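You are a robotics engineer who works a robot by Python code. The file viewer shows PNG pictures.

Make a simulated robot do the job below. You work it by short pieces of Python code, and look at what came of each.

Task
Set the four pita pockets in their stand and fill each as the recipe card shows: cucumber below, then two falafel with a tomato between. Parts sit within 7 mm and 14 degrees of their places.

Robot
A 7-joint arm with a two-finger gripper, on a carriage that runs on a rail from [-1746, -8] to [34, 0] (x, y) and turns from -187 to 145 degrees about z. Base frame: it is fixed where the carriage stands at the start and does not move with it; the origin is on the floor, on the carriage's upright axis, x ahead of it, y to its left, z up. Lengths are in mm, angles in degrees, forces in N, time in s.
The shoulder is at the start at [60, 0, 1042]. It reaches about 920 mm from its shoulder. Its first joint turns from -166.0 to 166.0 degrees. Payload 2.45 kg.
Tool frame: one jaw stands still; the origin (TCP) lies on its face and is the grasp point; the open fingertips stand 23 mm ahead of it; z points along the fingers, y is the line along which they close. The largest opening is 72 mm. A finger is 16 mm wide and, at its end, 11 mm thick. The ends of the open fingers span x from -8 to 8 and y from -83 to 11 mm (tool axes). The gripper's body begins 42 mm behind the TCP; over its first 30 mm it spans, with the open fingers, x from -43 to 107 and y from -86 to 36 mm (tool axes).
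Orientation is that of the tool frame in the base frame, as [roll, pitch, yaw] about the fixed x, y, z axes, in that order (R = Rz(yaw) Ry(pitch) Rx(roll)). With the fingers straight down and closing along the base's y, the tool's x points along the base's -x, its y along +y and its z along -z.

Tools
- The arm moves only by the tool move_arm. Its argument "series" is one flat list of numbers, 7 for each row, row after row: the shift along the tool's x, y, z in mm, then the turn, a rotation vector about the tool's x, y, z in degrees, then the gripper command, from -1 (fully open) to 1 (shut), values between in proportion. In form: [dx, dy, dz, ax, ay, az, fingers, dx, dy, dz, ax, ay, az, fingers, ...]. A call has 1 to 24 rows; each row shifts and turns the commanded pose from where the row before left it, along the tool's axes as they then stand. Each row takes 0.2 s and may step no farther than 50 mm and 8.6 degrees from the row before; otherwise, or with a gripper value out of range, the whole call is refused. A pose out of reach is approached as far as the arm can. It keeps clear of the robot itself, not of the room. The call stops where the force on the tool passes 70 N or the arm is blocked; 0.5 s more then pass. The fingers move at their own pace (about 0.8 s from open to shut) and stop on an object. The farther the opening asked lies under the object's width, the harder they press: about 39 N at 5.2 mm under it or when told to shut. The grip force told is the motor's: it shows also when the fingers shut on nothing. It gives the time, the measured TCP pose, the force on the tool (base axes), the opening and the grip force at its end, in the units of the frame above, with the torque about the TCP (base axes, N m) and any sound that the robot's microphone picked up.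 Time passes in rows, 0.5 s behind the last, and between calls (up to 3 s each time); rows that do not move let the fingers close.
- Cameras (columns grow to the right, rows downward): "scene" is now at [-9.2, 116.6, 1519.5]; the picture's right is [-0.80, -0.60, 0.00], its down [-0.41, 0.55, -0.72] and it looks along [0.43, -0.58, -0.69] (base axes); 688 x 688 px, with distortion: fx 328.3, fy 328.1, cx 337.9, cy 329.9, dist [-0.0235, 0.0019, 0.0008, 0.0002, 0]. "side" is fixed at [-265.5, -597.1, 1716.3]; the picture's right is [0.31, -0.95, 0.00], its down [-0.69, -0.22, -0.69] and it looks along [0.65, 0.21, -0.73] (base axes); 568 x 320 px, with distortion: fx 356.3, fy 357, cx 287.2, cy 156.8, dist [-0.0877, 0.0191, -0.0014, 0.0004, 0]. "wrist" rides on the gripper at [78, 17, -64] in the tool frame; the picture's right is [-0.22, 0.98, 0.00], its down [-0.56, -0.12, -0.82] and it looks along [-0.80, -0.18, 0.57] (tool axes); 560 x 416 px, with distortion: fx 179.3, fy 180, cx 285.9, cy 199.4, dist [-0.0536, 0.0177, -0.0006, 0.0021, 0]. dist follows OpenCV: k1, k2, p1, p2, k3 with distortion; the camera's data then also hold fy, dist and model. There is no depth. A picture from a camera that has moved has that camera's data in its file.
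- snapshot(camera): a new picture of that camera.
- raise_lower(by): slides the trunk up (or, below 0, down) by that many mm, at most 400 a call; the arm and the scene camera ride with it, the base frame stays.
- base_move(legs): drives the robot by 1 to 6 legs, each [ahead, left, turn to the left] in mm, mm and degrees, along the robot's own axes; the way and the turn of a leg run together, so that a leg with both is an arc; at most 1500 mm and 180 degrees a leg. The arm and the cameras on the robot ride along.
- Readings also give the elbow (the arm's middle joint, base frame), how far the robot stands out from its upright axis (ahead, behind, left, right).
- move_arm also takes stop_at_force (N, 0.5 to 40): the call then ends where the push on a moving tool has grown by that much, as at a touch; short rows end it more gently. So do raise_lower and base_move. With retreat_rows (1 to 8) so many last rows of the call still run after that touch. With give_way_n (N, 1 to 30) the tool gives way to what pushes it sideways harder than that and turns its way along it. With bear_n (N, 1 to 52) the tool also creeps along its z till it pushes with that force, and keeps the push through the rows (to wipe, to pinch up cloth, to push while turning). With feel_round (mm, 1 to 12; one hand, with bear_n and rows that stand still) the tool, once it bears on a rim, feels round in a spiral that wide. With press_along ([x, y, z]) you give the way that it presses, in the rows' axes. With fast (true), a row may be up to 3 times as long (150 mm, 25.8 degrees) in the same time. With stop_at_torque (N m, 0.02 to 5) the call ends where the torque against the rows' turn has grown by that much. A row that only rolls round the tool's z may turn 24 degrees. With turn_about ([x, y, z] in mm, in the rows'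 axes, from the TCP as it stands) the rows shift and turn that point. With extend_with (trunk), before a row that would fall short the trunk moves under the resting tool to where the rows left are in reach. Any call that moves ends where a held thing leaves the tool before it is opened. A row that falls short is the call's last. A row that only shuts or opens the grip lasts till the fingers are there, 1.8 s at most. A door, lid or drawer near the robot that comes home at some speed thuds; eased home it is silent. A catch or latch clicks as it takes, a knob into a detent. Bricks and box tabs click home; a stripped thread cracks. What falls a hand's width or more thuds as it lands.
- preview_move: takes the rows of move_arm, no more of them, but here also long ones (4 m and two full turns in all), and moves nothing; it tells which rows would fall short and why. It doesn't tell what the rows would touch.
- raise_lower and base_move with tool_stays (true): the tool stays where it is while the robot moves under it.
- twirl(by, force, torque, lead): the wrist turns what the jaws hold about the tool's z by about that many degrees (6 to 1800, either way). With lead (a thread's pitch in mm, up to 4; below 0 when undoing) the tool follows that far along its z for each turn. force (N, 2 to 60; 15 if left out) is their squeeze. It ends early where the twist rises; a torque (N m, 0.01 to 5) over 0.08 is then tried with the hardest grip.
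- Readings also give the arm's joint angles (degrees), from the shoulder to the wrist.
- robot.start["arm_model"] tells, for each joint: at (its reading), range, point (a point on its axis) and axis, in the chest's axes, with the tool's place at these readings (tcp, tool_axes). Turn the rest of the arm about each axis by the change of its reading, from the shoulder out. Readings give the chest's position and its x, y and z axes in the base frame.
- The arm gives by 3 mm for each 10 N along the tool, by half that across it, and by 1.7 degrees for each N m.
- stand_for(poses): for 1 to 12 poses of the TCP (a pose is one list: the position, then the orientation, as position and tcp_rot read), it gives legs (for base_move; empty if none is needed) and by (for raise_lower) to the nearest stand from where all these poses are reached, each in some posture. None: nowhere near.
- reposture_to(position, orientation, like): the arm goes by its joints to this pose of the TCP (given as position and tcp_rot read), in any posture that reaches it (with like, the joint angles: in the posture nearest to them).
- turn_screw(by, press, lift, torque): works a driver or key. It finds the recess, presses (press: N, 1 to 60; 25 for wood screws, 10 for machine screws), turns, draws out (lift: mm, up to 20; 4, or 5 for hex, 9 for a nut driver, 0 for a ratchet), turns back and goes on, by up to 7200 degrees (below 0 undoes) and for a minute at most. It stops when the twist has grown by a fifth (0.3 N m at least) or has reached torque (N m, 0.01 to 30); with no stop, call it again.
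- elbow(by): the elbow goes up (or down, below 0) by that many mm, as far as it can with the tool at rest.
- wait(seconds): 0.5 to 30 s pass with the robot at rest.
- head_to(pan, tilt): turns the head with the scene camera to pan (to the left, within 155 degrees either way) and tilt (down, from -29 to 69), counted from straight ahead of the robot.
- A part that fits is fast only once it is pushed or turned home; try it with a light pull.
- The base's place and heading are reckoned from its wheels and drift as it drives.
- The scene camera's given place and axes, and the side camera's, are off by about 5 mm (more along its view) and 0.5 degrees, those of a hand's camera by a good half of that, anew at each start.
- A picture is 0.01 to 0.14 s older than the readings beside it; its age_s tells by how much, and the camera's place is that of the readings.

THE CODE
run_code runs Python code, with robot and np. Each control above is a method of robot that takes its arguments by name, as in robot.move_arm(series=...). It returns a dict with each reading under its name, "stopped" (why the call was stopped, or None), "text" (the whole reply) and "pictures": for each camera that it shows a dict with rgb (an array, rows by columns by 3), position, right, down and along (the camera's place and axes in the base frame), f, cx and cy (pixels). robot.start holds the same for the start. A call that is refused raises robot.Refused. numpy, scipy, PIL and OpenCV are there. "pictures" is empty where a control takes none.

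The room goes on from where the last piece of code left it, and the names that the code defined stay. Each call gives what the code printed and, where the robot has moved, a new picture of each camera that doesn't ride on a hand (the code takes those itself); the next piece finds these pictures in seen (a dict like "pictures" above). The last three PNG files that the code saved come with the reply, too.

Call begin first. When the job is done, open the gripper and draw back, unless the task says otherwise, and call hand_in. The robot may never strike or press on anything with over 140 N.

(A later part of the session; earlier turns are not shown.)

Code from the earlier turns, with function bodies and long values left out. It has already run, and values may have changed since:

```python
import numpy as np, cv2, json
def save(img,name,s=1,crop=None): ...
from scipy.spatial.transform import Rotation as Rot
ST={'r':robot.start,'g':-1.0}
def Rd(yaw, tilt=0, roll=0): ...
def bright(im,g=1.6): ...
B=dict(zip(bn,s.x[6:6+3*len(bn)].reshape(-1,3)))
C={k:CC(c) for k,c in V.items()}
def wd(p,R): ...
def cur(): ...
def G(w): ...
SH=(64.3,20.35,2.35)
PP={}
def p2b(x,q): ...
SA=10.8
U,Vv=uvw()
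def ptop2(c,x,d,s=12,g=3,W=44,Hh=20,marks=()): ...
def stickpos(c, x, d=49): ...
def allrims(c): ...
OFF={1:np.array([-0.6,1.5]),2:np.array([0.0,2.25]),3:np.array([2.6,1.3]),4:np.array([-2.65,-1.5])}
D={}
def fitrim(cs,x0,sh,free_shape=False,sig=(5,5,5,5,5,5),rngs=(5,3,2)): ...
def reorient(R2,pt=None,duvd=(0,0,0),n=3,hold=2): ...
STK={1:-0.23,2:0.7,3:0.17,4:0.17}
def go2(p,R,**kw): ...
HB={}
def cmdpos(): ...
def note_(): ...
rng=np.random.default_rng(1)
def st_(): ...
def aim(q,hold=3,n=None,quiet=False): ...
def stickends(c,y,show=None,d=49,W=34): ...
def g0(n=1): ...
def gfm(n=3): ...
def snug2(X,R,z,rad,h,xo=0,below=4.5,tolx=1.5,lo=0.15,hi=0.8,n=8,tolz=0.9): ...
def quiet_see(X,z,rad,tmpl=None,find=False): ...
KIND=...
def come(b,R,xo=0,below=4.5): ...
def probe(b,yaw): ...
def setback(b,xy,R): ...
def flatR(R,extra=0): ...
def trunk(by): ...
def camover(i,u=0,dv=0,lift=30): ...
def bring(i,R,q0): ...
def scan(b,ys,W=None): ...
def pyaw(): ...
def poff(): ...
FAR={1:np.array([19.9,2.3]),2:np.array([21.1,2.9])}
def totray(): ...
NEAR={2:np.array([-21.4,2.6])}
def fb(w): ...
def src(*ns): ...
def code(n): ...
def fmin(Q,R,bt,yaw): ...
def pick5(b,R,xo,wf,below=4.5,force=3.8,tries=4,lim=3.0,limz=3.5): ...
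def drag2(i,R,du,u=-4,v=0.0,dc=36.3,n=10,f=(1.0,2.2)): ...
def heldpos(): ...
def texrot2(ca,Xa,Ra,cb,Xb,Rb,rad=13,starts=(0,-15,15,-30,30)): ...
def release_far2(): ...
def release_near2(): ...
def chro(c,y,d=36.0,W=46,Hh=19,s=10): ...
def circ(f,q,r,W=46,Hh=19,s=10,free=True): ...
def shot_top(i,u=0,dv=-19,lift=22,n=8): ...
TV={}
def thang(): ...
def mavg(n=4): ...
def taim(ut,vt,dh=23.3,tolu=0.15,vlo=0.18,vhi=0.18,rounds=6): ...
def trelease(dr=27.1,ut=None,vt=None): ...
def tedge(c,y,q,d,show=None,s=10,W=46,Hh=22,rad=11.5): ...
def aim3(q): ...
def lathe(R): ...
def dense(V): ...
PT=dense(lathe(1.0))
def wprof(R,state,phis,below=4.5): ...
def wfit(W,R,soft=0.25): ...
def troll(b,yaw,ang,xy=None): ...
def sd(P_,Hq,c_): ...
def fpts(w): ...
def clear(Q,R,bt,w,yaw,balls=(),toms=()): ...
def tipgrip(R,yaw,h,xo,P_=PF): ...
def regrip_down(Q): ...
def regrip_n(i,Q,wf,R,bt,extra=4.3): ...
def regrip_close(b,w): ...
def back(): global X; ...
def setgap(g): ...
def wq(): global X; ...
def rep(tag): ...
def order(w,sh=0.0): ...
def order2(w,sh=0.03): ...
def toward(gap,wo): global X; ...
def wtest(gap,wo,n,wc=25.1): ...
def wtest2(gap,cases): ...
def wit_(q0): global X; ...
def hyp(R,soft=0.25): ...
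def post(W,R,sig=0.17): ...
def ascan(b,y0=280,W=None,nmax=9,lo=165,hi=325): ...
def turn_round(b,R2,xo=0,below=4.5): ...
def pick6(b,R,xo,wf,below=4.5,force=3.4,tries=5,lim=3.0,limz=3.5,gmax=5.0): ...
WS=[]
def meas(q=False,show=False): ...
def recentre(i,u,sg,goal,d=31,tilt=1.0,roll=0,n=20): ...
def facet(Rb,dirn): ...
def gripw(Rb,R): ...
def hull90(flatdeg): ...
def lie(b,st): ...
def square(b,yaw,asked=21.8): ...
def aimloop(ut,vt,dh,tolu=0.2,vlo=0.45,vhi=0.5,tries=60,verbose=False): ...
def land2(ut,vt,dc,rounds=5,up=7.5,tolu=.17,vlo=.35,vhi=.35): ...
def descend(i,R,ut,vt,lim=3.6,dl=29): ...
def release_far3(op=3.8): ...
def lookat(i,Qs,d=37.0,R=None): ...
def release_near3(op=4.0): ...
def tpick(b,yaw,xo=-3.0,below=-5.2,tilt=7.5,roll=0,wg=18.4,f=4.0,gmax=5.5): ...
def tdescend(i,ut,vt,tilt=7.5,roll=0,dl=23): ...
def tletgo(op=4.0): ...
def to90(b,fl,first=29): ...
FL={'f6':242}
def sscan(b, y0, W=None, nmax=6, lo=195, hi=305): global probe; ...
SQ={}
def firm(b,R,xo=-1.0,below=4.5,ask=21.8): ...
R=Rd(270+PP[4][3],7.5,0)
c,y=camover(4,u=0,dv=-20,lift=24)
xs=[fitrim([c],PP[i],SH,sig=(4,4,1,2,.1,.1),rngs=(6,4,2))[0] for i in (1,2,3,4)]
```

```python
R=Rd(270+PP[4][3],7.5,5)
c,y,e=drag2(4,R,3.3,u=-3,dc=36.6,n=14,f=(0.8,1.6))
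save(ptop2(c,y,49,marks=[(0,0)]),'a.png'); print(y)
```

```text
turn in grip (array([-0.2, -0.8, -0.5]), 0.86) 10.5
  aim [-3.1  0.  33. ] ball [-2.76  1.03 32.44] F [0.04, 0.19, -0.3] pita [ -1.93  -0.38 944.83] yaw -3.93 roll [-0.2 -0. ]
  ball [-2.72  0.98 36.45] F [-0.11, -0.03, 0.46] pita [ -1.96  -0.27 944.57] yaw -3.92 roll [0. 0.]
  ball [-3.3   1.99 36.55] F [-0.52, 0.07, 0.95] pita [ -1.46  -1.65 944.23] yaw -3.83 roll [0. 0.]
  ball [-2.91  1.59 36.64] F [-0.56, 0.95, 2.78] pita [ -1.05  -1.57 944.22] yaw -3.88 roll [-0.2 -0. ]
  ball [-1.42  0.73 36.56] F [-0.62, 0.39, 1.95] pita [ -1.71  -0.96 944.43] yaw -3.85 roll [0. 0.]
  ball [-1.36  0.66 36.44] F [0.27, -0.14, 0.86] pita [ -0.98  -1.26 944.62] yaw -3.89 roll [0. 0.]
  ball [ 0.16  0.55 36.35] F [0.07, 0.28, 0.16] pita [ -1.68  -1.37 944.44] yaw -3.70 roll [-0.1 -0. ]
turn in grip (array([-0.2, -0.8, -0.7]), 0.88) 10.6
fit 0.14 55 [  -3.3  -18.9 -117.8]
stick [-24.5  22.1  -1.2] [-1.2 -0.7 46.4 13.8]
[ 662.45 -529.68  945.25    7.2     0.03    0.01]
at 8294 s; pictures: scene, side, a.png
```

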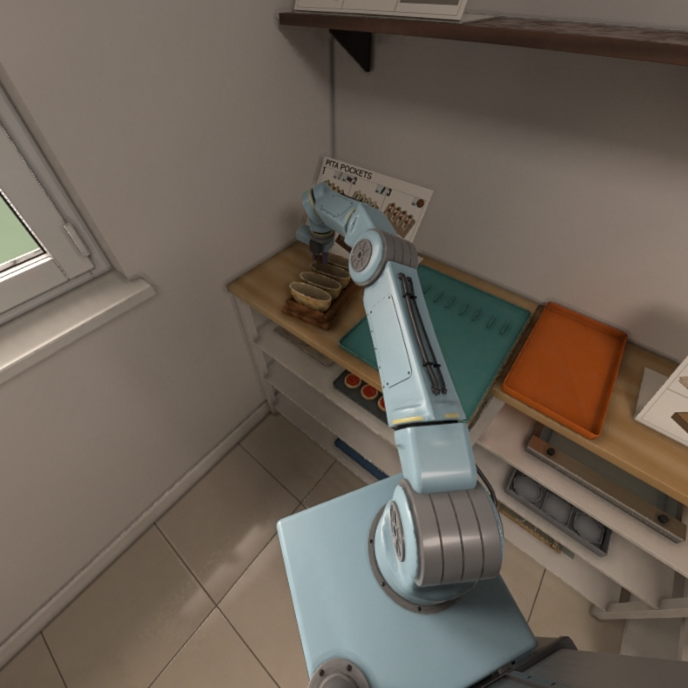

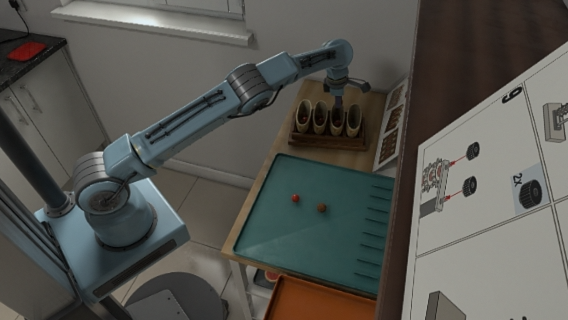

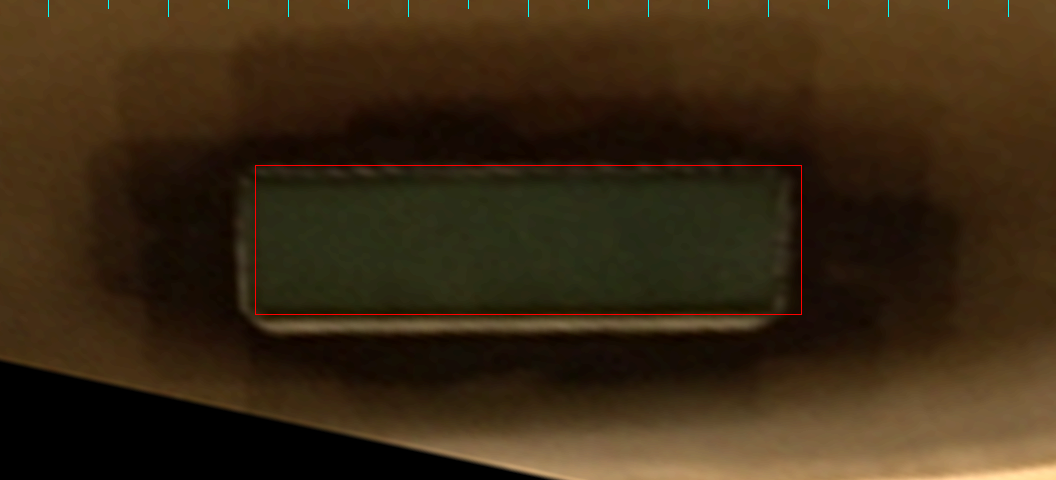

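```python
c,y,e=drag2(4,R,2.0,u=-2,v=0.3,dc=36.5,n=14,f=(0.9,1.7))
save(ptop2(c,y,49,marks=[(0,0)]),'a.png');print(y)
```

```text
turn in grip (array([-0.1, -0.8, -0.9]), 0.87) 11.3
  aim [-2.1  0.3 33. ] ball [-2.12 -0.02 32.82] F [0.28, 0.47, -0.19] pita [ -0.21   1.07 944.55] yaw -3.83 roll [-0. -0.]
  ball [-1.92  0.07 36.56] F [0.42, -0.04, 1.08] pita [ -0.41   1.02 944.51] yaw -3.81 roll [-0.1 -0. ]
  ball [-1.94 -0.02 36.57] F [-0.28, 0.28, 1.38] pita [  0.43   1.27 944.43] yaw -3.85 roll [-0.1 -0.1]
  ball [-0.79 -0.18 36.51] F [0.1, 0.06, 0.21] pita [  0.13   1.75 944.28] yaw -3.71 roll [-0.1 -0. ]
  ball [-0.95  0.81 36.64] F [0.43, -0.15, 1.66] pita [  0.24   1.04 943.96] yaw -3.73 roll [-0.1 -0. ]
  ball [ 0.77  0.31 36.6 ] F [-0.04, -0.13, 1.59] pita [ -0.69   1.3  943.8 ] yaw -3.85 roll [-0.2 -0. ]
turn in grip (array([-0.1, -0.9, -0.5]), 0.86) 11.2
fit 0.14 55 [  -3.3  -18.9 -118.5]
stick [-23.5  23.1  -0.2] [-0.1 -0.6 46.2 14. ]
[ 662.88 -529.73  945.21    7.12   -0.      0.01]
at 8316 s; pictures: scene, side, a.png
```

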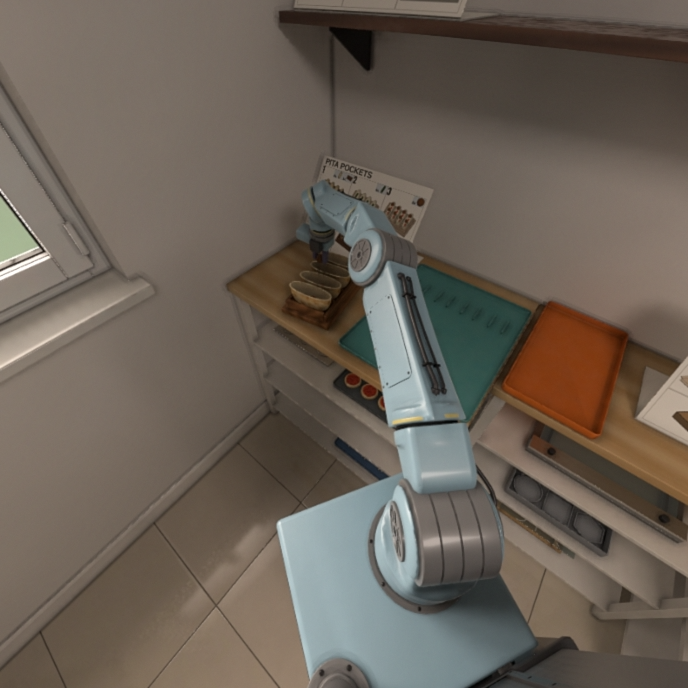

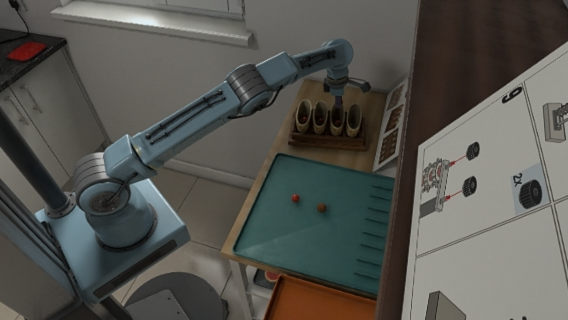

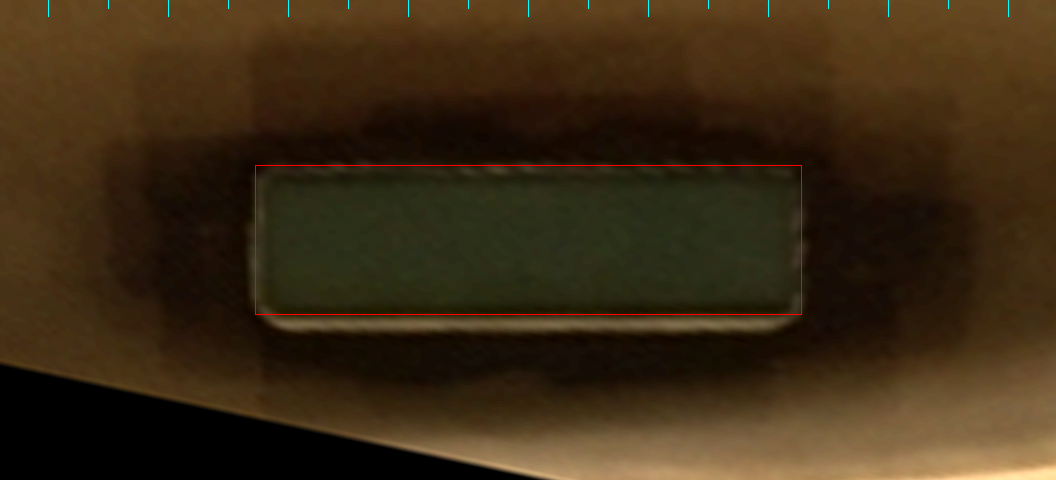

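```python
STK[4]=-0.15
totray();trunk(ST['r']['trunk travel left (down, up)'][1]-16);go2([470,-450,1015],Rd(245,10))
ca,cb=setback('f5',(405,-490),Rd(245,33))
def to90b(b,fl,last):
    # one roll of 'last' degrees has been done
    w=square(b,fl+28)
    if w>24.25:
        w2=square(b,fl+45);print('not level',w,w2)
        if w2<23.75: print('upright');lie(b,0);return 0
        if w2>w+0.3: troll(b,fl,last)
        else: troll(b,fl,-last);troll(b,fl,-last)
        w=square(b,fl+28)
    lie(b,90);return 90 if w<24.25 else None
FL['f5']=245;print(to90b('f5',245,-29),B['f5'])
```

```text
set down [ -0.1 -12.1  19.4] [ 405.1 -491.4  875.6] (array([-0.5, -1. , -0.9]), 0.55)
  square 273 width 24.96 turn [-3.1 -0.6 -0.3] [-3.1 -0.9  0.8] [ -0.85 -13.14  20.15]
  square 290 width 24.06 turn [-0.5 -0.8  0.5] [0.5 0.3 0.8] [  0.   -12.48  20.13]
not level 24.963333333333335 24.05666666666667
roll: gf 10.7 [ -0.  -12.5  20.3]
set [ 412.  -492.4  875.6]
roll: gf 10.6 [ -0.9 -12.1  20.9]
set [ 410.4 -491.6  875.6]
  square 273 width 23.73 turn [-0.1 -0.1 -0.5] [ 0.4 -0.1  0.2] [ -0.2  -12.34  20.06]
90 [ 412.45 -491.77  875.33]
at 8396 s; pictures: scene, side
```

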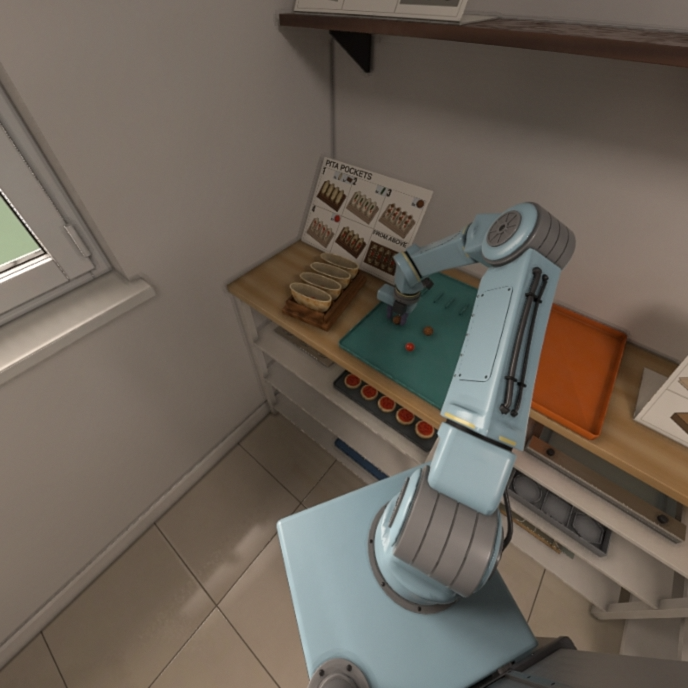

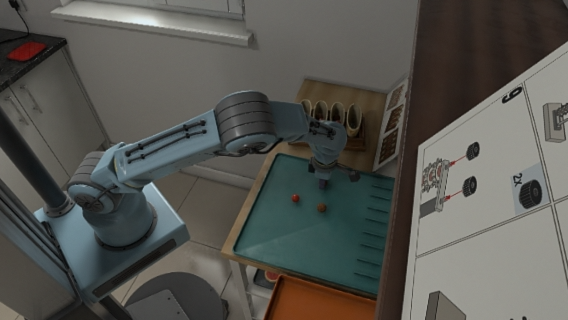

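```python
def aimloop(ut,vt,dh,tolu=0.2,vlo=0.45,vhi=0.5,tries=60,verbose=False):
    sg=np.sign(vt)
    if D.get('Rn') is None:D['Rn']=cur()[1]
    good=lambda: abs(D['tx'][0]-ut)<tolu and -vlo<(D['tx'][1]-vt)*sg<vhi
    bias=np.zeros(2);at=lambda:(poff()[1] if D['i']<4 else 0)+np.radians(pyaw())*(ut if D['i']<4 else 40);a0=at()
    for k in range(tries):
        if good():return k
        e=np.array([ut,vt])-D['tx'][:2];bias=np.clip(0.6*bias+0.3*e,-.6,.6);dz=rng.normal(0,0.25,2)+bias
        q=np.array([ut+dz[0],vt+np.clip(dz[1]*sg,-.8,.4)*sg,dh+rng.uniform(-.4,.3)])
        if k%3==2:
            R2=D['Rn']@Rot.from_euler('xyz',rng.uniform(-1,1,3)*[0.4,0.7,0.7],degrees=True).as_matrix()
            reorient(R2,pt=HB['bt'],duvd=q-np.mean(D['ks'][-10:],0)-cmdpos(),n=2);meas(q=True);note_()
        else: aim(q,hold=2,quiet=not verbose)
        if abs(at()-a0)>0.8: print('  ball',D['tx'].round(2),st_());raise Exception('pita pushed')
    raise Exception('no hit')
w=square('f5',217);assert w<24.2
im=pick6('f5',Rd(217,5.5,13),xo=-1.0,wf=25.2,below=5.0,force=4.0,lim=3.0,gmax=5.5);save(im,'a.png')
HB['rot']=0.5*(HB['rot']+HB['rt']);HB['w']=0.5*(ST['r']['width']+HB['w']+0.4);print(HB['w'])
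i=4;R=flatR(Rd(270+PP[i][3]-4.5,5.5,13));print(wd(p2b(PP[i],[21,2,37])-R@HB['bt'],R),wd(p2b(PP[i],[21,2,-45])-R@HB['bt'],R),ST['r']['trunk travel left (down, up)'])
```

```text
square 217 width 24.12 turn [-0.4 -0.8 -1.3] [1.1 0.7 1.7] [ -0.41 -12.12  19.83]
gf 3.0 width 25.06 25.7 before [ -0.72 -13.5   19.35] [-1.3  0.4 -0.2] held [ -0.9  -12.96  19.22] [-0.1 -0.5 -1.4] total [-1.6 -0.1 -1.4] 0.93
bt [ -0.9  -13.2   19.22]
25.580666666666662
721.715019004198 727.1849166531973 [-574.0, 16.0]
at 8413 s; pictures: scene, side, a.png
```

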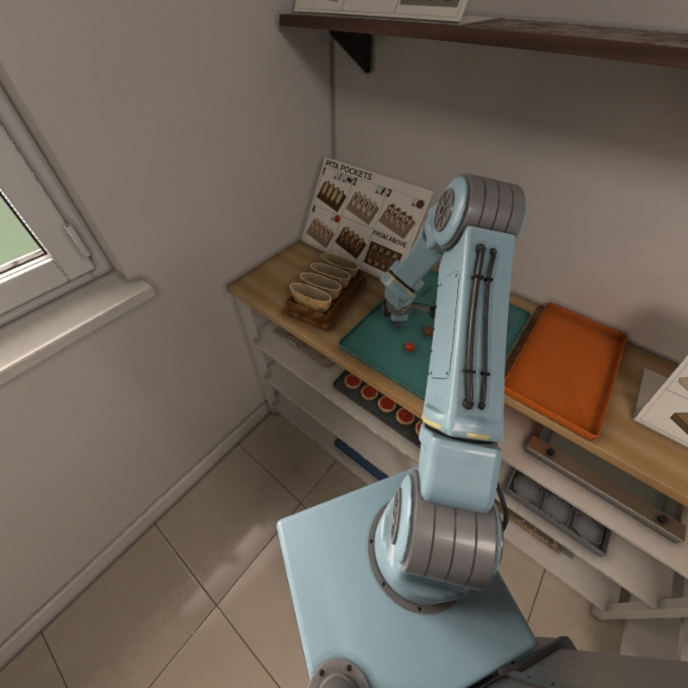

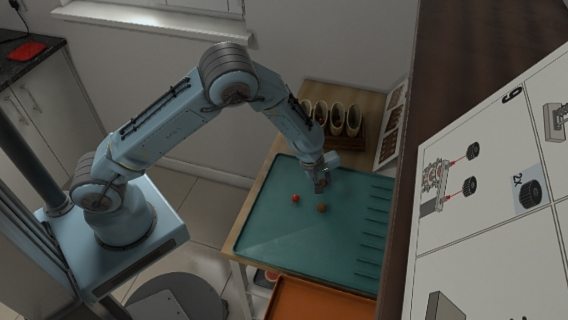

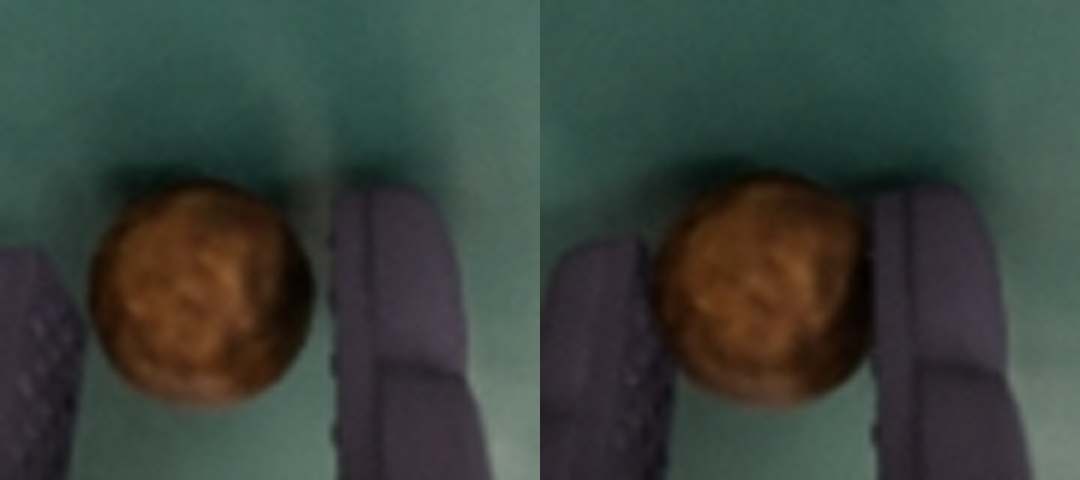

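```python
ut=STK[4]+21.8
descend(4,R,ut,1.9)
land2(ut,2.1,37.0)
print(clear(D['tx'],C['hov']['tcp'][1],HB['bt'],29.4,D['x'][3]),ST['r']['trunk travel left (down, up)'],WS[-1],gfm(3),ST['r']['joint angles'])
```

```text
turn in grip (array([ 0.3, -0.6, -0.6]), 0.81) 3.0
  aim [21.65  1.9  29.  ] ball [21.27  0.7  28.76] F [-0.23, 0.38, -0.49] pita [ -0.     2.18 945.84] yaw -3.68 roll [-0.  0.]
  ball [21.54  2.08 35.49] F [0, 0, 0] pita [  0.2    1.51 945.32] yaw -3.70 roll [-0.  0.]
down after 2 [21.63  2.03 37.1 ] F [0.01, 0.15, 1.44] pita [  0.11   1.62 945.41] yaw -3.85 roll [-0. -0.] gf 2.8
{'fixtip': 4.5, 'fixrim': 2.0, 'movtip': 0.9, 'movrim': 1.2} [-565.0, 25.0] 25.7 3.0666666666666664 [20.2, 77.6, 39.4, 32.3, -56.5, 73.8, -145.7]
at 8434 s; pictures: scene, side
```

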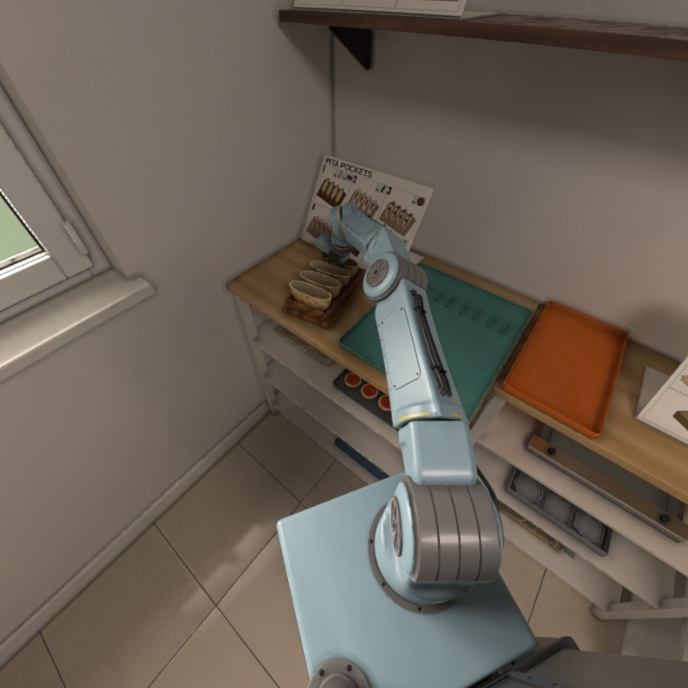

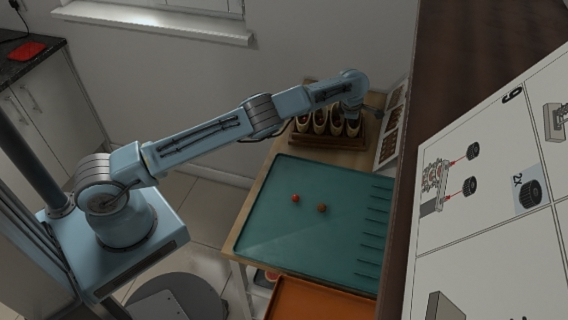

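```python
release_far3(3.85)
FAR[4]=HB['rest'][:2].copy()
def lookat(i,Qs,d=37.0,R=None):
    p,R0=cur();R=R if R is not None else Rd(270+PP[i][3],7.5,0);go2(p+[-18,22,0],R0);go2(cur()[0],R)
    c=shot_top(i,n=6);f=chro(c,c['y'],d=d)[0];out=[circ(f,Q,13.2)[0] for Q in Qs];print('seen',out,'stick',stickends(c,c['y'])[0])
    return c,out,ptop2(c,c['y'],d,s=10,marks=[(*Q,13.2) for Q in Qs])
c,o,im=lookat(4,[FAR[4]]);save(im,'a.png')
```

```text
dt 0.8
  open gap fixed 0.26 moving 3.59  x 0.27 z -0.35 F [0.05, 0.04, 0.08] pita [  0.15   1.18 945.74] yaw -3.52 roll [-0. -0.]
  away gap fixed 1.77 moving 2.08  x 0.71 z -0.57 F [0.45, 0.09, 0.72] pita [  0.18   0.66 946.4 ] yaw -3.41 roll [-0.1 -0. ]
  lift gap fixed 0.50 moving 3.35  x -0.18 z 3.17 F [0, 0, 0] pita [ -0.12   1.2  947.38] yaw -3.38 roll [0.1 0. ]
  lift gap fixed -1.74 moving 5.59  x -1.36 z 14.18 F [0, 0, 0] pita [  0.33   1.22 947.1 ] yaw -3.31 roll [-0. -0.]
  up gap fixed -3.40 moving 7.25  x -1.93 z 26.76 F [0, 0, 0] pita [ -0.43   0.42 946.49] yaw -3.31 roll [-0.1 -0. ]
  up gap fixed -5.79 moving 9.64  x -4.71 z 46.39 F [0, 0, 0] pita [ -1.02   1.11 946.67] yaw -3.33 roll [-0.1 -0. ]
   err [-0.06  0.29 -2.94] [-0.27  0.24  0.12]
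fit 0.1 58 [   0.1  -20.5 -116.8]
seen [array([20.78,  1.96, 13.1 ])] stick [-23.9   7.7  -8.1]
at 8446 s; pictures: scene, side, a.png
```

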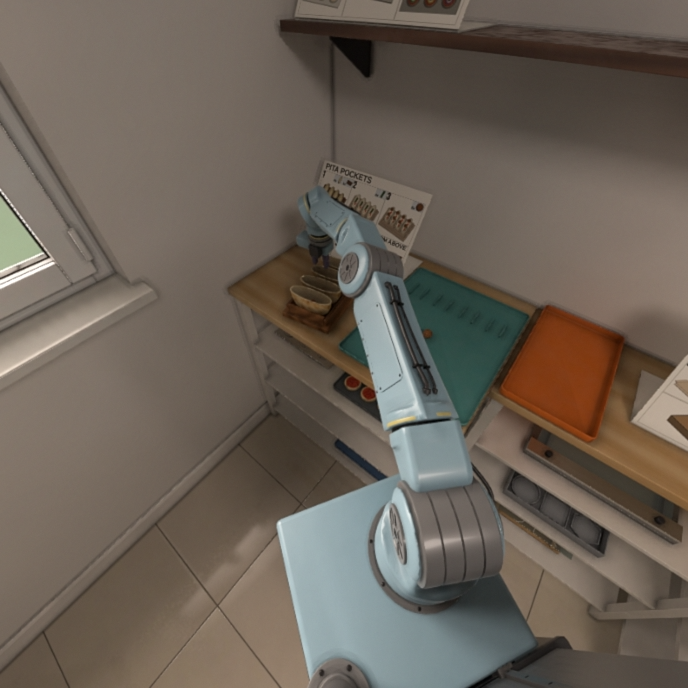

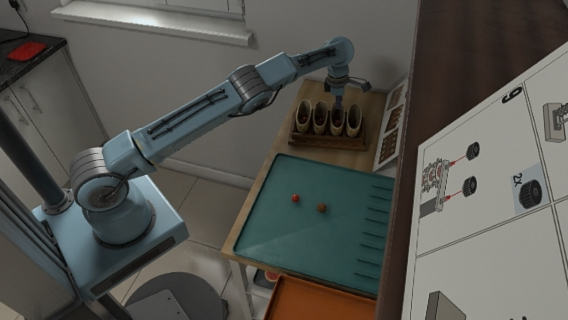

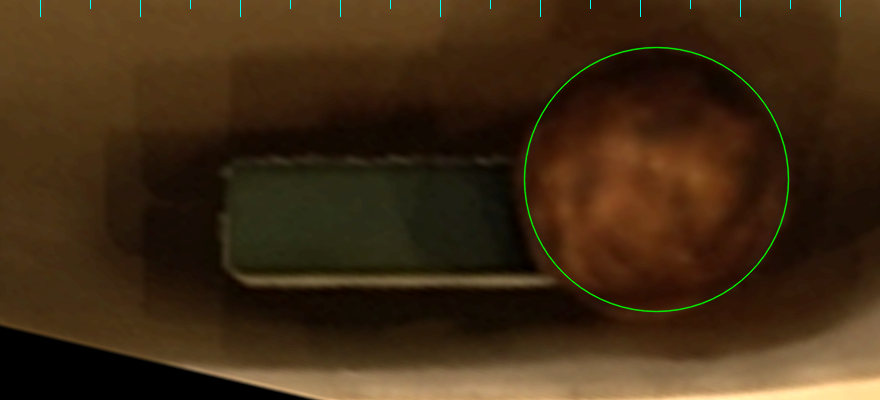

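```python
FAR[4]=np.array([20.8,1.8]);STK[4]=-0.55;PP[4][3]=7.4
totray();trunk(ST['r']['trunk travel left (down, up)'][1]-16)
lie('f6',90);come('f6',Rd(270))
ws=[square('f6',y_) for y_ in (214,270)];assert max(ws)<24.3
im=pick6('f6',Rd(270,4.5,0),xo=-0.9,wf=24.1,below=3.0,force=3.6,lim=3.0,gmax=4.8);save(im,'a.png')
print(ST['r']['joint angles'],ST['r']['elbow'])
HB['rot']=0.5*(HB['rot']+HB['rt']);HB['w']=0.5*(ST['r']['width']+HB['w']+0.3);print(HB['w'])
i=4;R=flatR(Rd(270+PP[i][3]+4.0,4.5,-0.3));print(wd(p2b(PP[i],[-22,2,37])-R@HB['bt'],R),wd(p2b(PP[i],[-22,2,-45])-R@HB['bt'],R))
print(clear((-22.9,2.1,37.1),R,HB['bt'],28.1,PP[i][3]),clear((-22.0,2.1,37.1),R,HB['bt'],28.1,PP[i][3],balls=[(*FAR[4],37.1)]))
```

```text
square 214 width 24.00 turn [-0.4 -1.2  0.8] [ 0.   0.4 -0.3] [ -0.06 -12.85  19.63]
  square 270 width 24.15 turn [-0.3 -0.4 -1.1] [ 0.1  0.1 -0.2] [ -0.21 -12.02  20.19]
gf 2.7 width 23.97 24.5 before [ -0.81 -13.59  21.81] [ 1.3 -0.8 -1. ] held [ -1.58 -12.67  21.75] [ 0.  -0.2 -1.5] total [ 1.2 -1.  -2. ] 0.83
bt [ -1.58 -12.74  21.75]
[54.6, 51.4, 31.1, 103.5, -59.5, 41.0, -123.9] [131.5, -364.1, 1320.0]
24.38733333333333
733.6948929055242 740.3722595657833
{'fixtip': 0.5, 'fixrim': 1.9, 'movtip': 5.9, 'movrim': 3.6} {'fixtip': 0.8, 'fixrim': 2.2, 'fixobj': 39.8, 'movtip': 5.9, 'movrim': 3.6, 'movobj': 3.3}
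at 8485 s; pictures: scene, side, a.png
```

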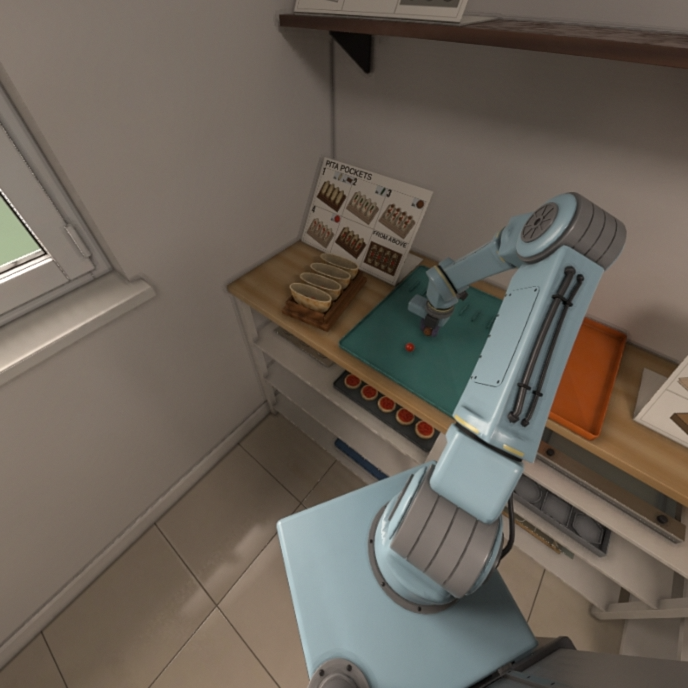

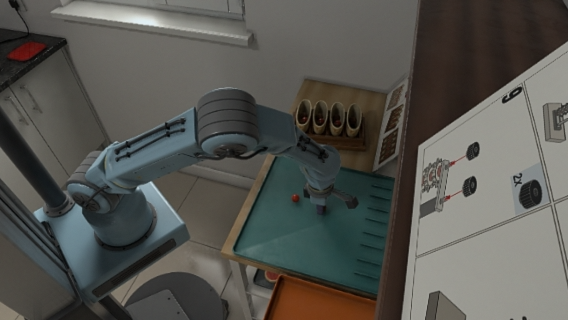

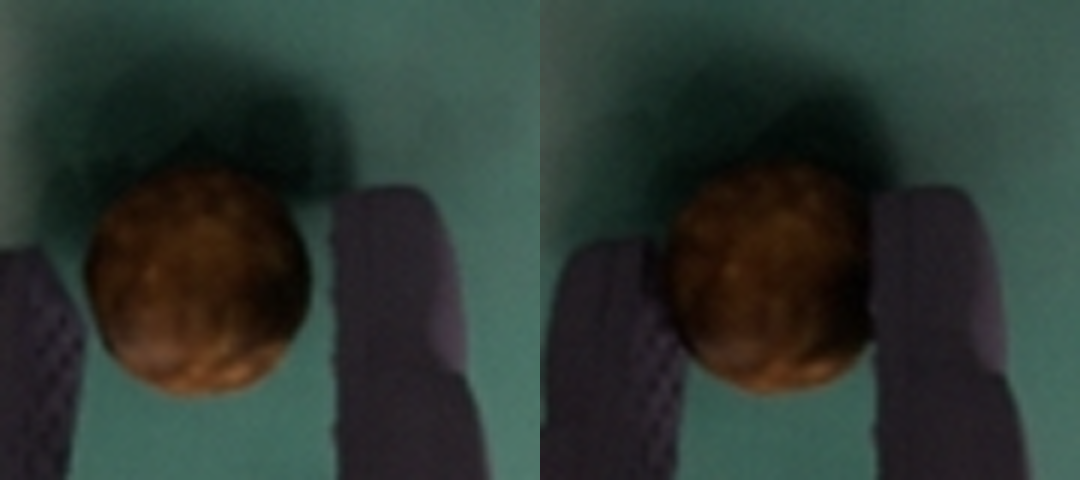

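```python
R=Rd(270+PP[i][3]+3.5,5.2,0.3);print(wd(p2b(PP[i],[-22,2,37])-R@HB['bt'],R),wd(p2b(PP[i],[-22,2,-40])-R@HB['bt'],R))
print(clear((-22.9,2.1,37.1),R,HB['bt'],28.1,PP[i][3]),clear((-22.0,2.1,37.1),R,HB['bt'],28.1,PP[i][3],balls=[(*FAR[4],37.1)]))
trunk(5)
ut=-22.15
descend(i,R,ut,1.9);print(ST['r']['joint angles'])
land2(ut,2.15,37.0)
print(clear(D['tx'],C['hov']['tcp'][1],HB['bt'],28.3,D['x'][3],balls=[(*FAR[4],37.1)]),ST['r']['trunk travel left (down, up)'],WS[-1],gfm(3),ST['r']['joint angles'])
```

```text
729.158039997632 735.1613685958237
{'fixtip': 0.5, 'fixrim': 1.1, 'movtip': 6.2, 'movrim': 3.5} {'fixtip': 0.9, 'fixrim': 1.4, 'fixobj': 39.7, 'movtip': 6.2, 'movrim': 3.5, 'movobj': 3.4}
turn in grip (array([ 0.2, -0.3, -0.3]), 0.94) 2.8
  aim [-22.15   1.9   29.  ] ball [-22.79   2.37  27.43] F [-0.43, -0.17, -0.24] pita [ -0.26   1.01 942.12] yaw -3.40 roll [-0. -0.]
[18.6, 77.4, 35.0, 28.3, -64.9, 89.5, -159.8]
  ball [-21.98   2.4   35.11] F [0, 0, 0] pita [ -1.02   0.63 941.92] yaw -3.36 roll [-0.  0.]
down after 5 [-21.98   2.31  37.12] F [-0.04, 0.21, 1.39] pita [ -1.02   0.76 942.03] yaw -3.26 roll [0.1 0. ] gf 2.5
{'fixtip': 1.1, 'fixrim': 1.0, 'fixobj': 39.6, 'movtip': 6.1, 'movrim': 3.3, 'movobj': 3.2} [-566.0, 24.0] 24.5 2.6333333333333333 [18.4, 77.9, 35.3, 27.8, -65.3, 89.6, -159.3]
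at 8506 s; pictures: scene, side
```

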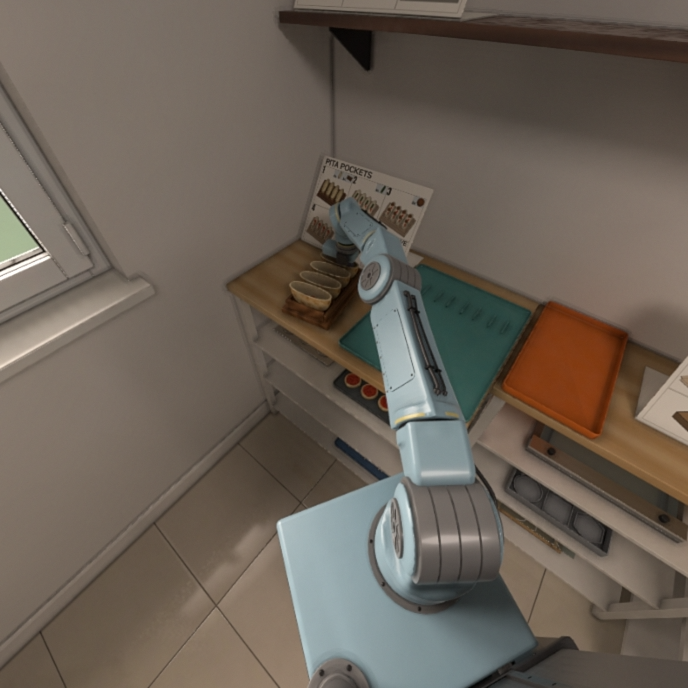

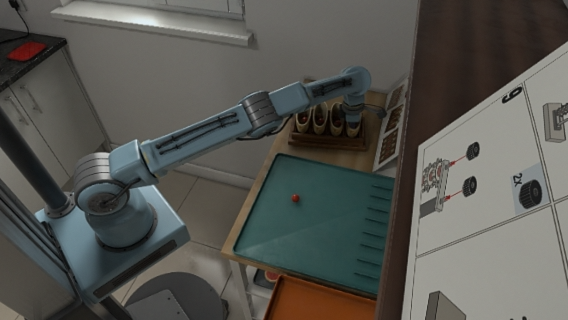

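```python
release_near3(3.95)
NEAR[4]=HB['rest'][:2].copy()
c,o,im=lookat(4,[FAR[4],NEAR[4]]); save(im,'a.png'); TV['4a']=c
```

```text
dt 0.8
  open gap fixed -0.08 moving 4.03  x 0.04 z -0.17 F [-0.57, 0.13, 0.08] pita [ -1.1    0.83 942.2 ] yaw -3.27 roll [-0.1 -0.1]
  away gap fixed 0.92 moving 3.03  x -0.31 z -1.21 F [-0.33, -0.53, -0.1] pita [ -0.84   1.1  943.29] yaw -3.26 roll [-0.2 -0. ]
  lift gap fixed 0.83 moving 3.12  x -0.72 z 2.68 F [0, 0, 0] pita [ -0.91   1.19 943.38] yaw -3.24 roll [-0.1 -0. ]
  lift gap fixed 1.15 moving 2.80  x -1.68 z 14.36 F [0, 0, 0] pita [ -0.51   1.12 943.67] yaw -3.31 roll [-0.2 -0.1]
  up gap fixed 0.63 moving 3.32  x -1.64 z 26.27 F [0, 0, 0] pita [ -0.67  -0.05 943.78] yaw -3.36 roll [-0.1 -0. ]
  up gap fixed 0.60 moving 3.35  x -5.75 z 47.98 F [0, 0, 0] pita [ -0.49   2.19 941.81] yaw -3.23 roll [-0.1 -0. ]
   err [ 1.08 -0.19  2.13] [ 0.03  0.15 -0.06]
fit 0.13 56 [   0.7  -18.7 -117.6]
seen [array([20.13,  1.64, 13.12]), array([-21.33,   1.73,  13.7 ])] stick [-8.6  7.6 -0.5]
at 8517 s; pictures: scene, side, a.png
```

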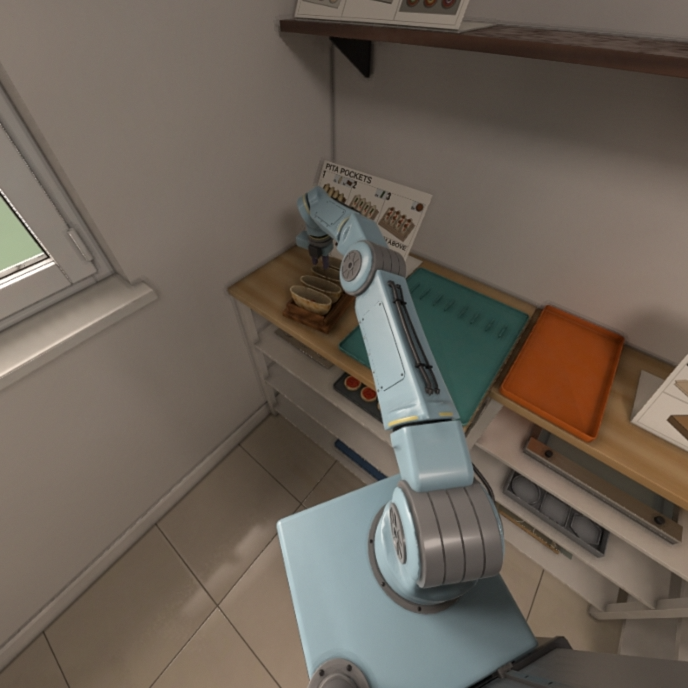

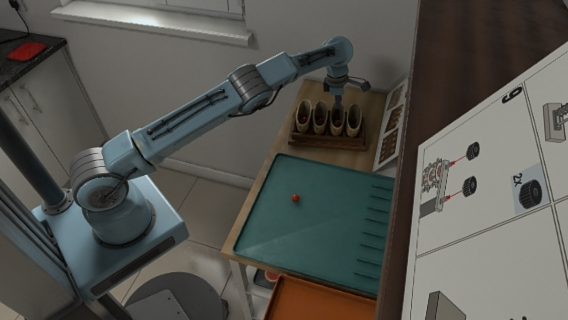

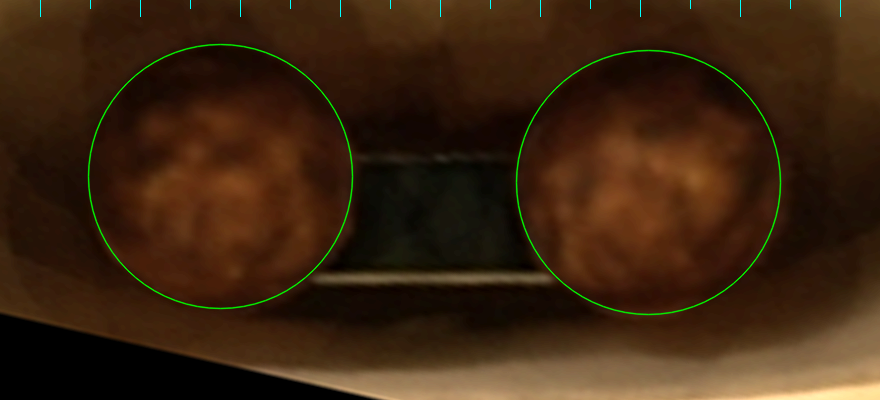

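```python
FAR[4]=np.array([20.6,1.75]);NEAR[4]=np.array([-21.65,2.0])
totray();trunk(ST['r']['trunk travel left (down, up)'][1]-16);B['t1'][2]=874.5;KIND['t']['z']=874.6
come('t1',Rd(270));print(B['t1'])
Wt=ascan('t1',270,nmax=8,lo=190,hi=310)
```

```text
err [-1.57 -1.25  0.61] [-0.01 -0.05 -0.06]
[ 332.65 -428.8   874.6 ]
  yaw 270 width 22.24 before [ -1.1 -11.8  20.1] after [ -1.1 -11.5  20.1]
  yaw 195 width 21.60 before [  0.8 -12.1  19.9] after [  0.5 -10.6  19.9]
  yaw 253 width 22.16 before [ -1.5 -11.8  19.9] after [ -1.2 -12.1  19.9]
  yaw 238 width 21.70 before [  0.5 -11.9  20.3] after [  0.6 -11.7  20.3]
  yaw 309 width 21.42 before [ -0.5 -11.6  20.1] after [ -0.7 -11.3  20.1]
  yaw 298 width 21.76 before [ -0.1 -11.9  20.2] after [ -0.1 -11.8  20.2]
  yaw 227 width 21.80 before [ -0.4 -12.   20.2] after [ -0.3 -10.8  20.2]
  yaw 210 width 20.73 before [  0.7 -12.3  19.9] after [  0.5 -10.9  19.9]
t1 state 62 flat 28 P(state) [0.   0.   0.83 0.17] [(0, 156, np.float64(0.55)), (32.1, 32, np.float64(0.42)), (61.9, 29, np.float64(0.22)), (90, 3, np.float64(0.23))] [ 328.3 -426.4  874.6]
at 8594 s; pictures: scene, side
```

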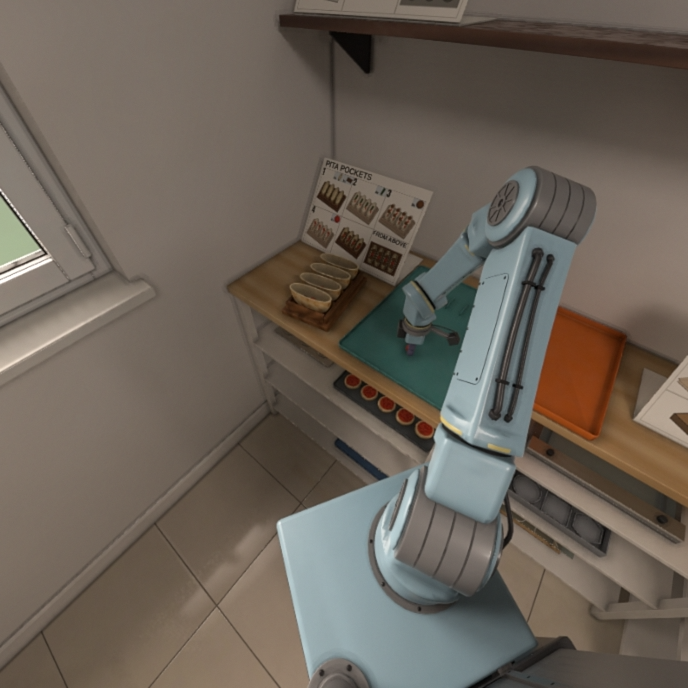

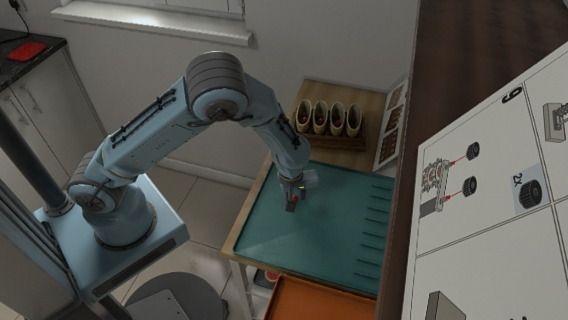

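```python
def rprobe(b,R):
    K=KIND[b[0]];turn_round(b,R);c0=snug2(B[b],R,K['z'],K['rad'],K['h'],lo=0.1,hi=1.0)
    ask=K['asked']+0.6;ST['g']=G(ask);g0(4);gf=gfm(4);ST['g']=G(K['wo']);g0(3);c2=quiet_see(c0['Y'],K['z'],K['rad']);B[b]=c2['Y'];return ask+gf/7.5
def wmod(Rb,R,rad):
    t=(PT*rad)@Rb.T@R;t=t[t[:,2]<3.5];return t[:,1].max()-t[:,1].min()
STS=(0,32.1,-32.1,61.9,-61.9,90)
def which(b,fl,poses=((25,14),(-25,14))):
    rad=13.2 if b[0]=='f' else 11.5;ws=np.array([rprobe(b,Rd(fl+dy,0,ro)) for dy,ro in poses]);o={}
    for st in STS:
        m=np.array([wmod(Rot.from_euler('yz',[st,fl],degrees=True).as_matrix(),Rd(fl+dy,0,ro),rad) for dy,ro in poses]);o[st]=(m.round(2).tolist(),round(float(np.sqrt(np.mean((m-0.25-ws)**2))),2))
    print(ws.round(2),o);return o
print('a roll of +30 changes the state by',np.degrees(Rot.from_matrix(Rot.from_euler('z',209,degrees=True).as_matrix().T@Rd(209)@Rd(209,30).T@Rot.from_euler('z',209,degrees=True).as_matrix()).as_rotvec()).round(1))
o=which('t1',209)
```

```text
a roll of +30 changes the state by [ 0. 30. -0.]
[21.96 21.42] {0: ([22.98, 22.98], 1.07), 32.1: ([22.17, 22.43], 0.54), -32.1: ([22.43, 22.17], 0.39), 61.9: ([22.98, 21.07], 0.69), -61.9: ([21.07, 22.98], 1.23), 90: ([22.55, 22.55], 0.66)}
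at 8609 s; pictures: scene, side
```

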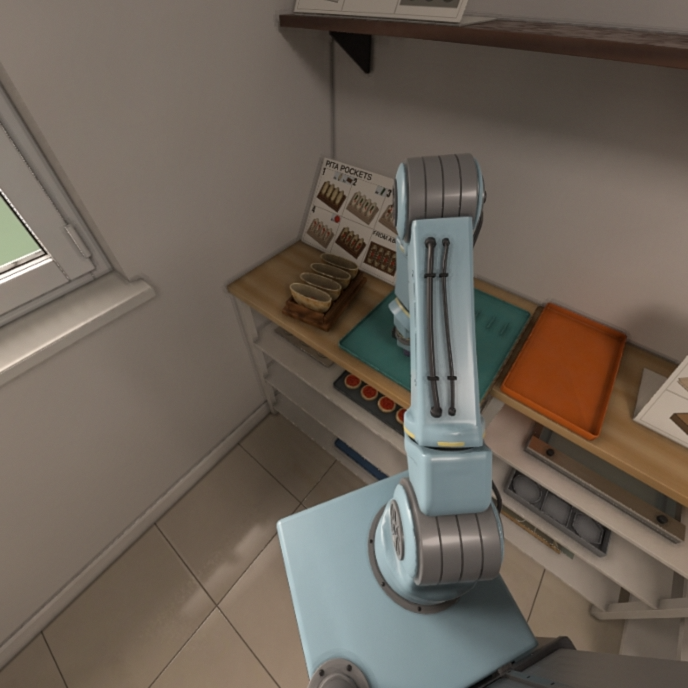

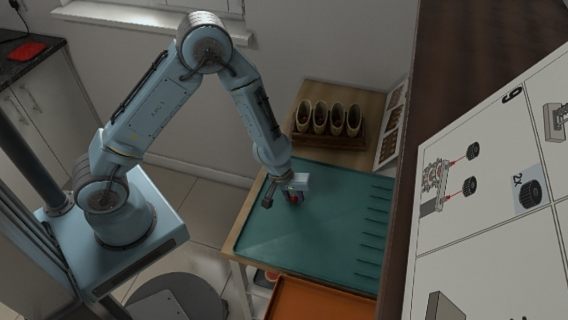

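```python
turn_round('t1',Rd(209));w=probe('t1',209)
troll('t1',209,-30);troll('t1',209,-32,xy=(345,-420))
KIND['t']['z']=875.0;B['t1'][2]=875.0
Wt=scan('t1',[254,299]);print(ST['r']['joint angles'],ST['r']['elbow'])
```

```text
yaw 209 width 20.94 before [  0.1 -12.1  20.3] after [  0.1 -11.   20.3]
roll: gf 11.5 [ -0.1 -10.4  20.8]
set [ 326.  -423.7  874.6]
roll: gf 14.7 [ -0.2 -10.9  21.1]
set [ 344.5 -421.   874.6]
  yaw 254 width 21.36 before [ -1.1 -12.1  20.1] after [ -1.  -11.3  20.1]
  yaw 299 width 21.75 before [  0.3 -11.8  19.9] after [  0.3 -11.6  19.9]
[53.3, 49.6, 36.2, 113.9, -62.7, 39.6, -140.6] [138.7, -356.5, 1330.2]
at 8669 s; pictures: scene, side
```

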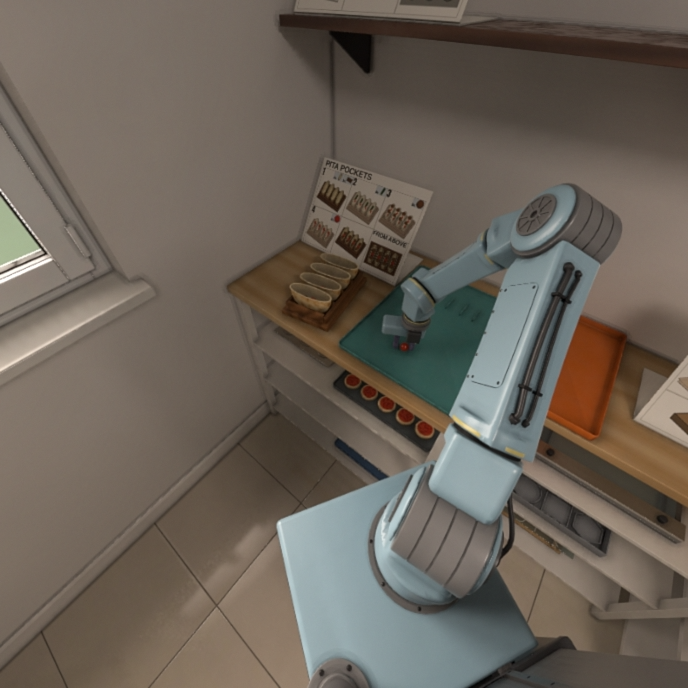

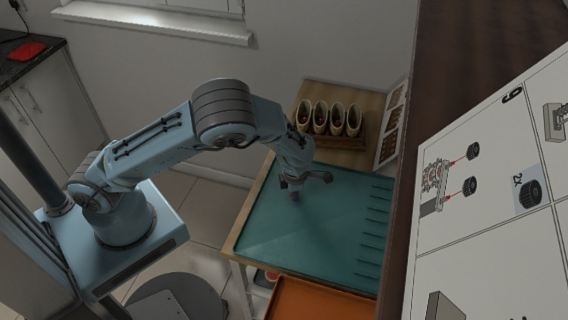

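```python
PLOG=[]
def probe(b,yaw):
    K=KIND[b[0]];R=Rd(yaw);turn_round(b,R);c0=snug2(B[b],R,K['z'],K['rad'],K['h'],lo=0.1,hi=1.0)
    ST['g']=G(K['asked']);g0(4);gf=gfm(4);wr=ST['r']['width'];ST['g']=G(K['wo']);g0(3);c2=quiet_see(c0['Y'],K['z'],K['rad']);B[b]=c2['Y'];wf=K['asked']+gf/7.5
    PLOG.append((b,yaw,wf,wr,gf));print('  yaw',round(yaw,1),'by force %.2f read %.1f'%(wf,wr),'after',c2['q'].round(1));return 0.5*(wf+wr-0.1)
KIND['t']['z']=874.6
Wt=ascan('t1',299,{254:21.36,299:21.75},nmax=7,lo=190,hi=320)
```

```text
yaw 311 by force 21.87 read 21.5 after [ -0.7 -12.3  19.8]
  yaw 236 by force 21.34 read 21.2 after [  0.4 -11.4  20. ]
  yaw 197 by force 20.61 read 20.8 after [  1.  -11.2  20. ]
  yaw 288 by force 21.18 read 21.0 after [ -0.1 -11.4  19.6]
  yaw 240 by force 21.51 read 21.4 after [  1.3 -14.2  19.5]
  yaw 224 by force 21.21 read 20.7 after [ -1.1 -10.9  20. ]
  yaw 279 by force 21.29 read 20.9 after [ -0.  -11.2  20.3]
t1 state 32 flat 14 P(state) [0.19 0.33 0.07 0.42] [(0, 97, np.float64(0.38)), (32.1, 148, np.float64(0.54)), (61.9, 20, np.float64(0.68)), (90, 75, np.float64(0.39))] [ 340.7 -419.7  874.6]
at 8730 s; pictures: scene, side
```

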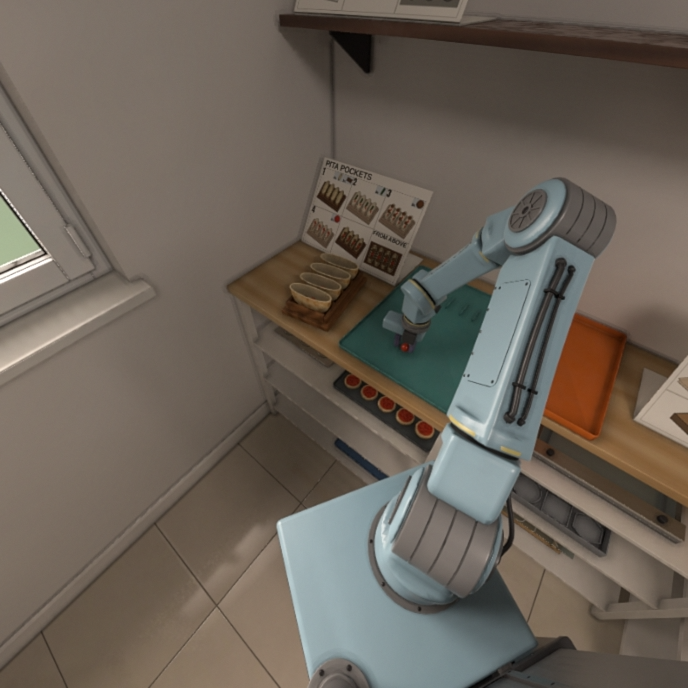

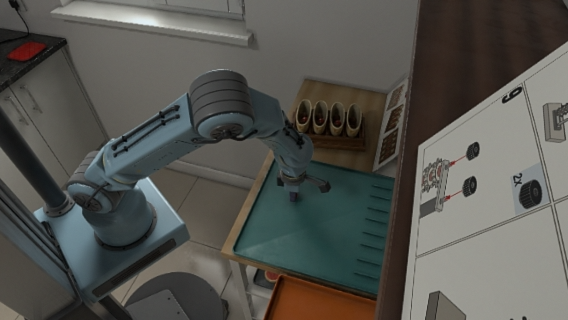

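```python
KIND['t']['z']=875.0;B['t1'][2]=875.0
Wt=scan('t1',[273,228,318,273])
```

```text
yaw 273 by force 21.18 read 20.6 after [  1.6 -14.1  19.5]
  yaw 228 by force 22.11 read 21.5 after [  0.4 -11.8  20.4]
  yaw 318 by force 20.96 read 20.7 after [  0.4 -11.2  20.3]
  yaw 273 by force 21.17 read 20.8 after [  0.2 -11.2  20.2]
at 8765 s; pictures: scene, side
```

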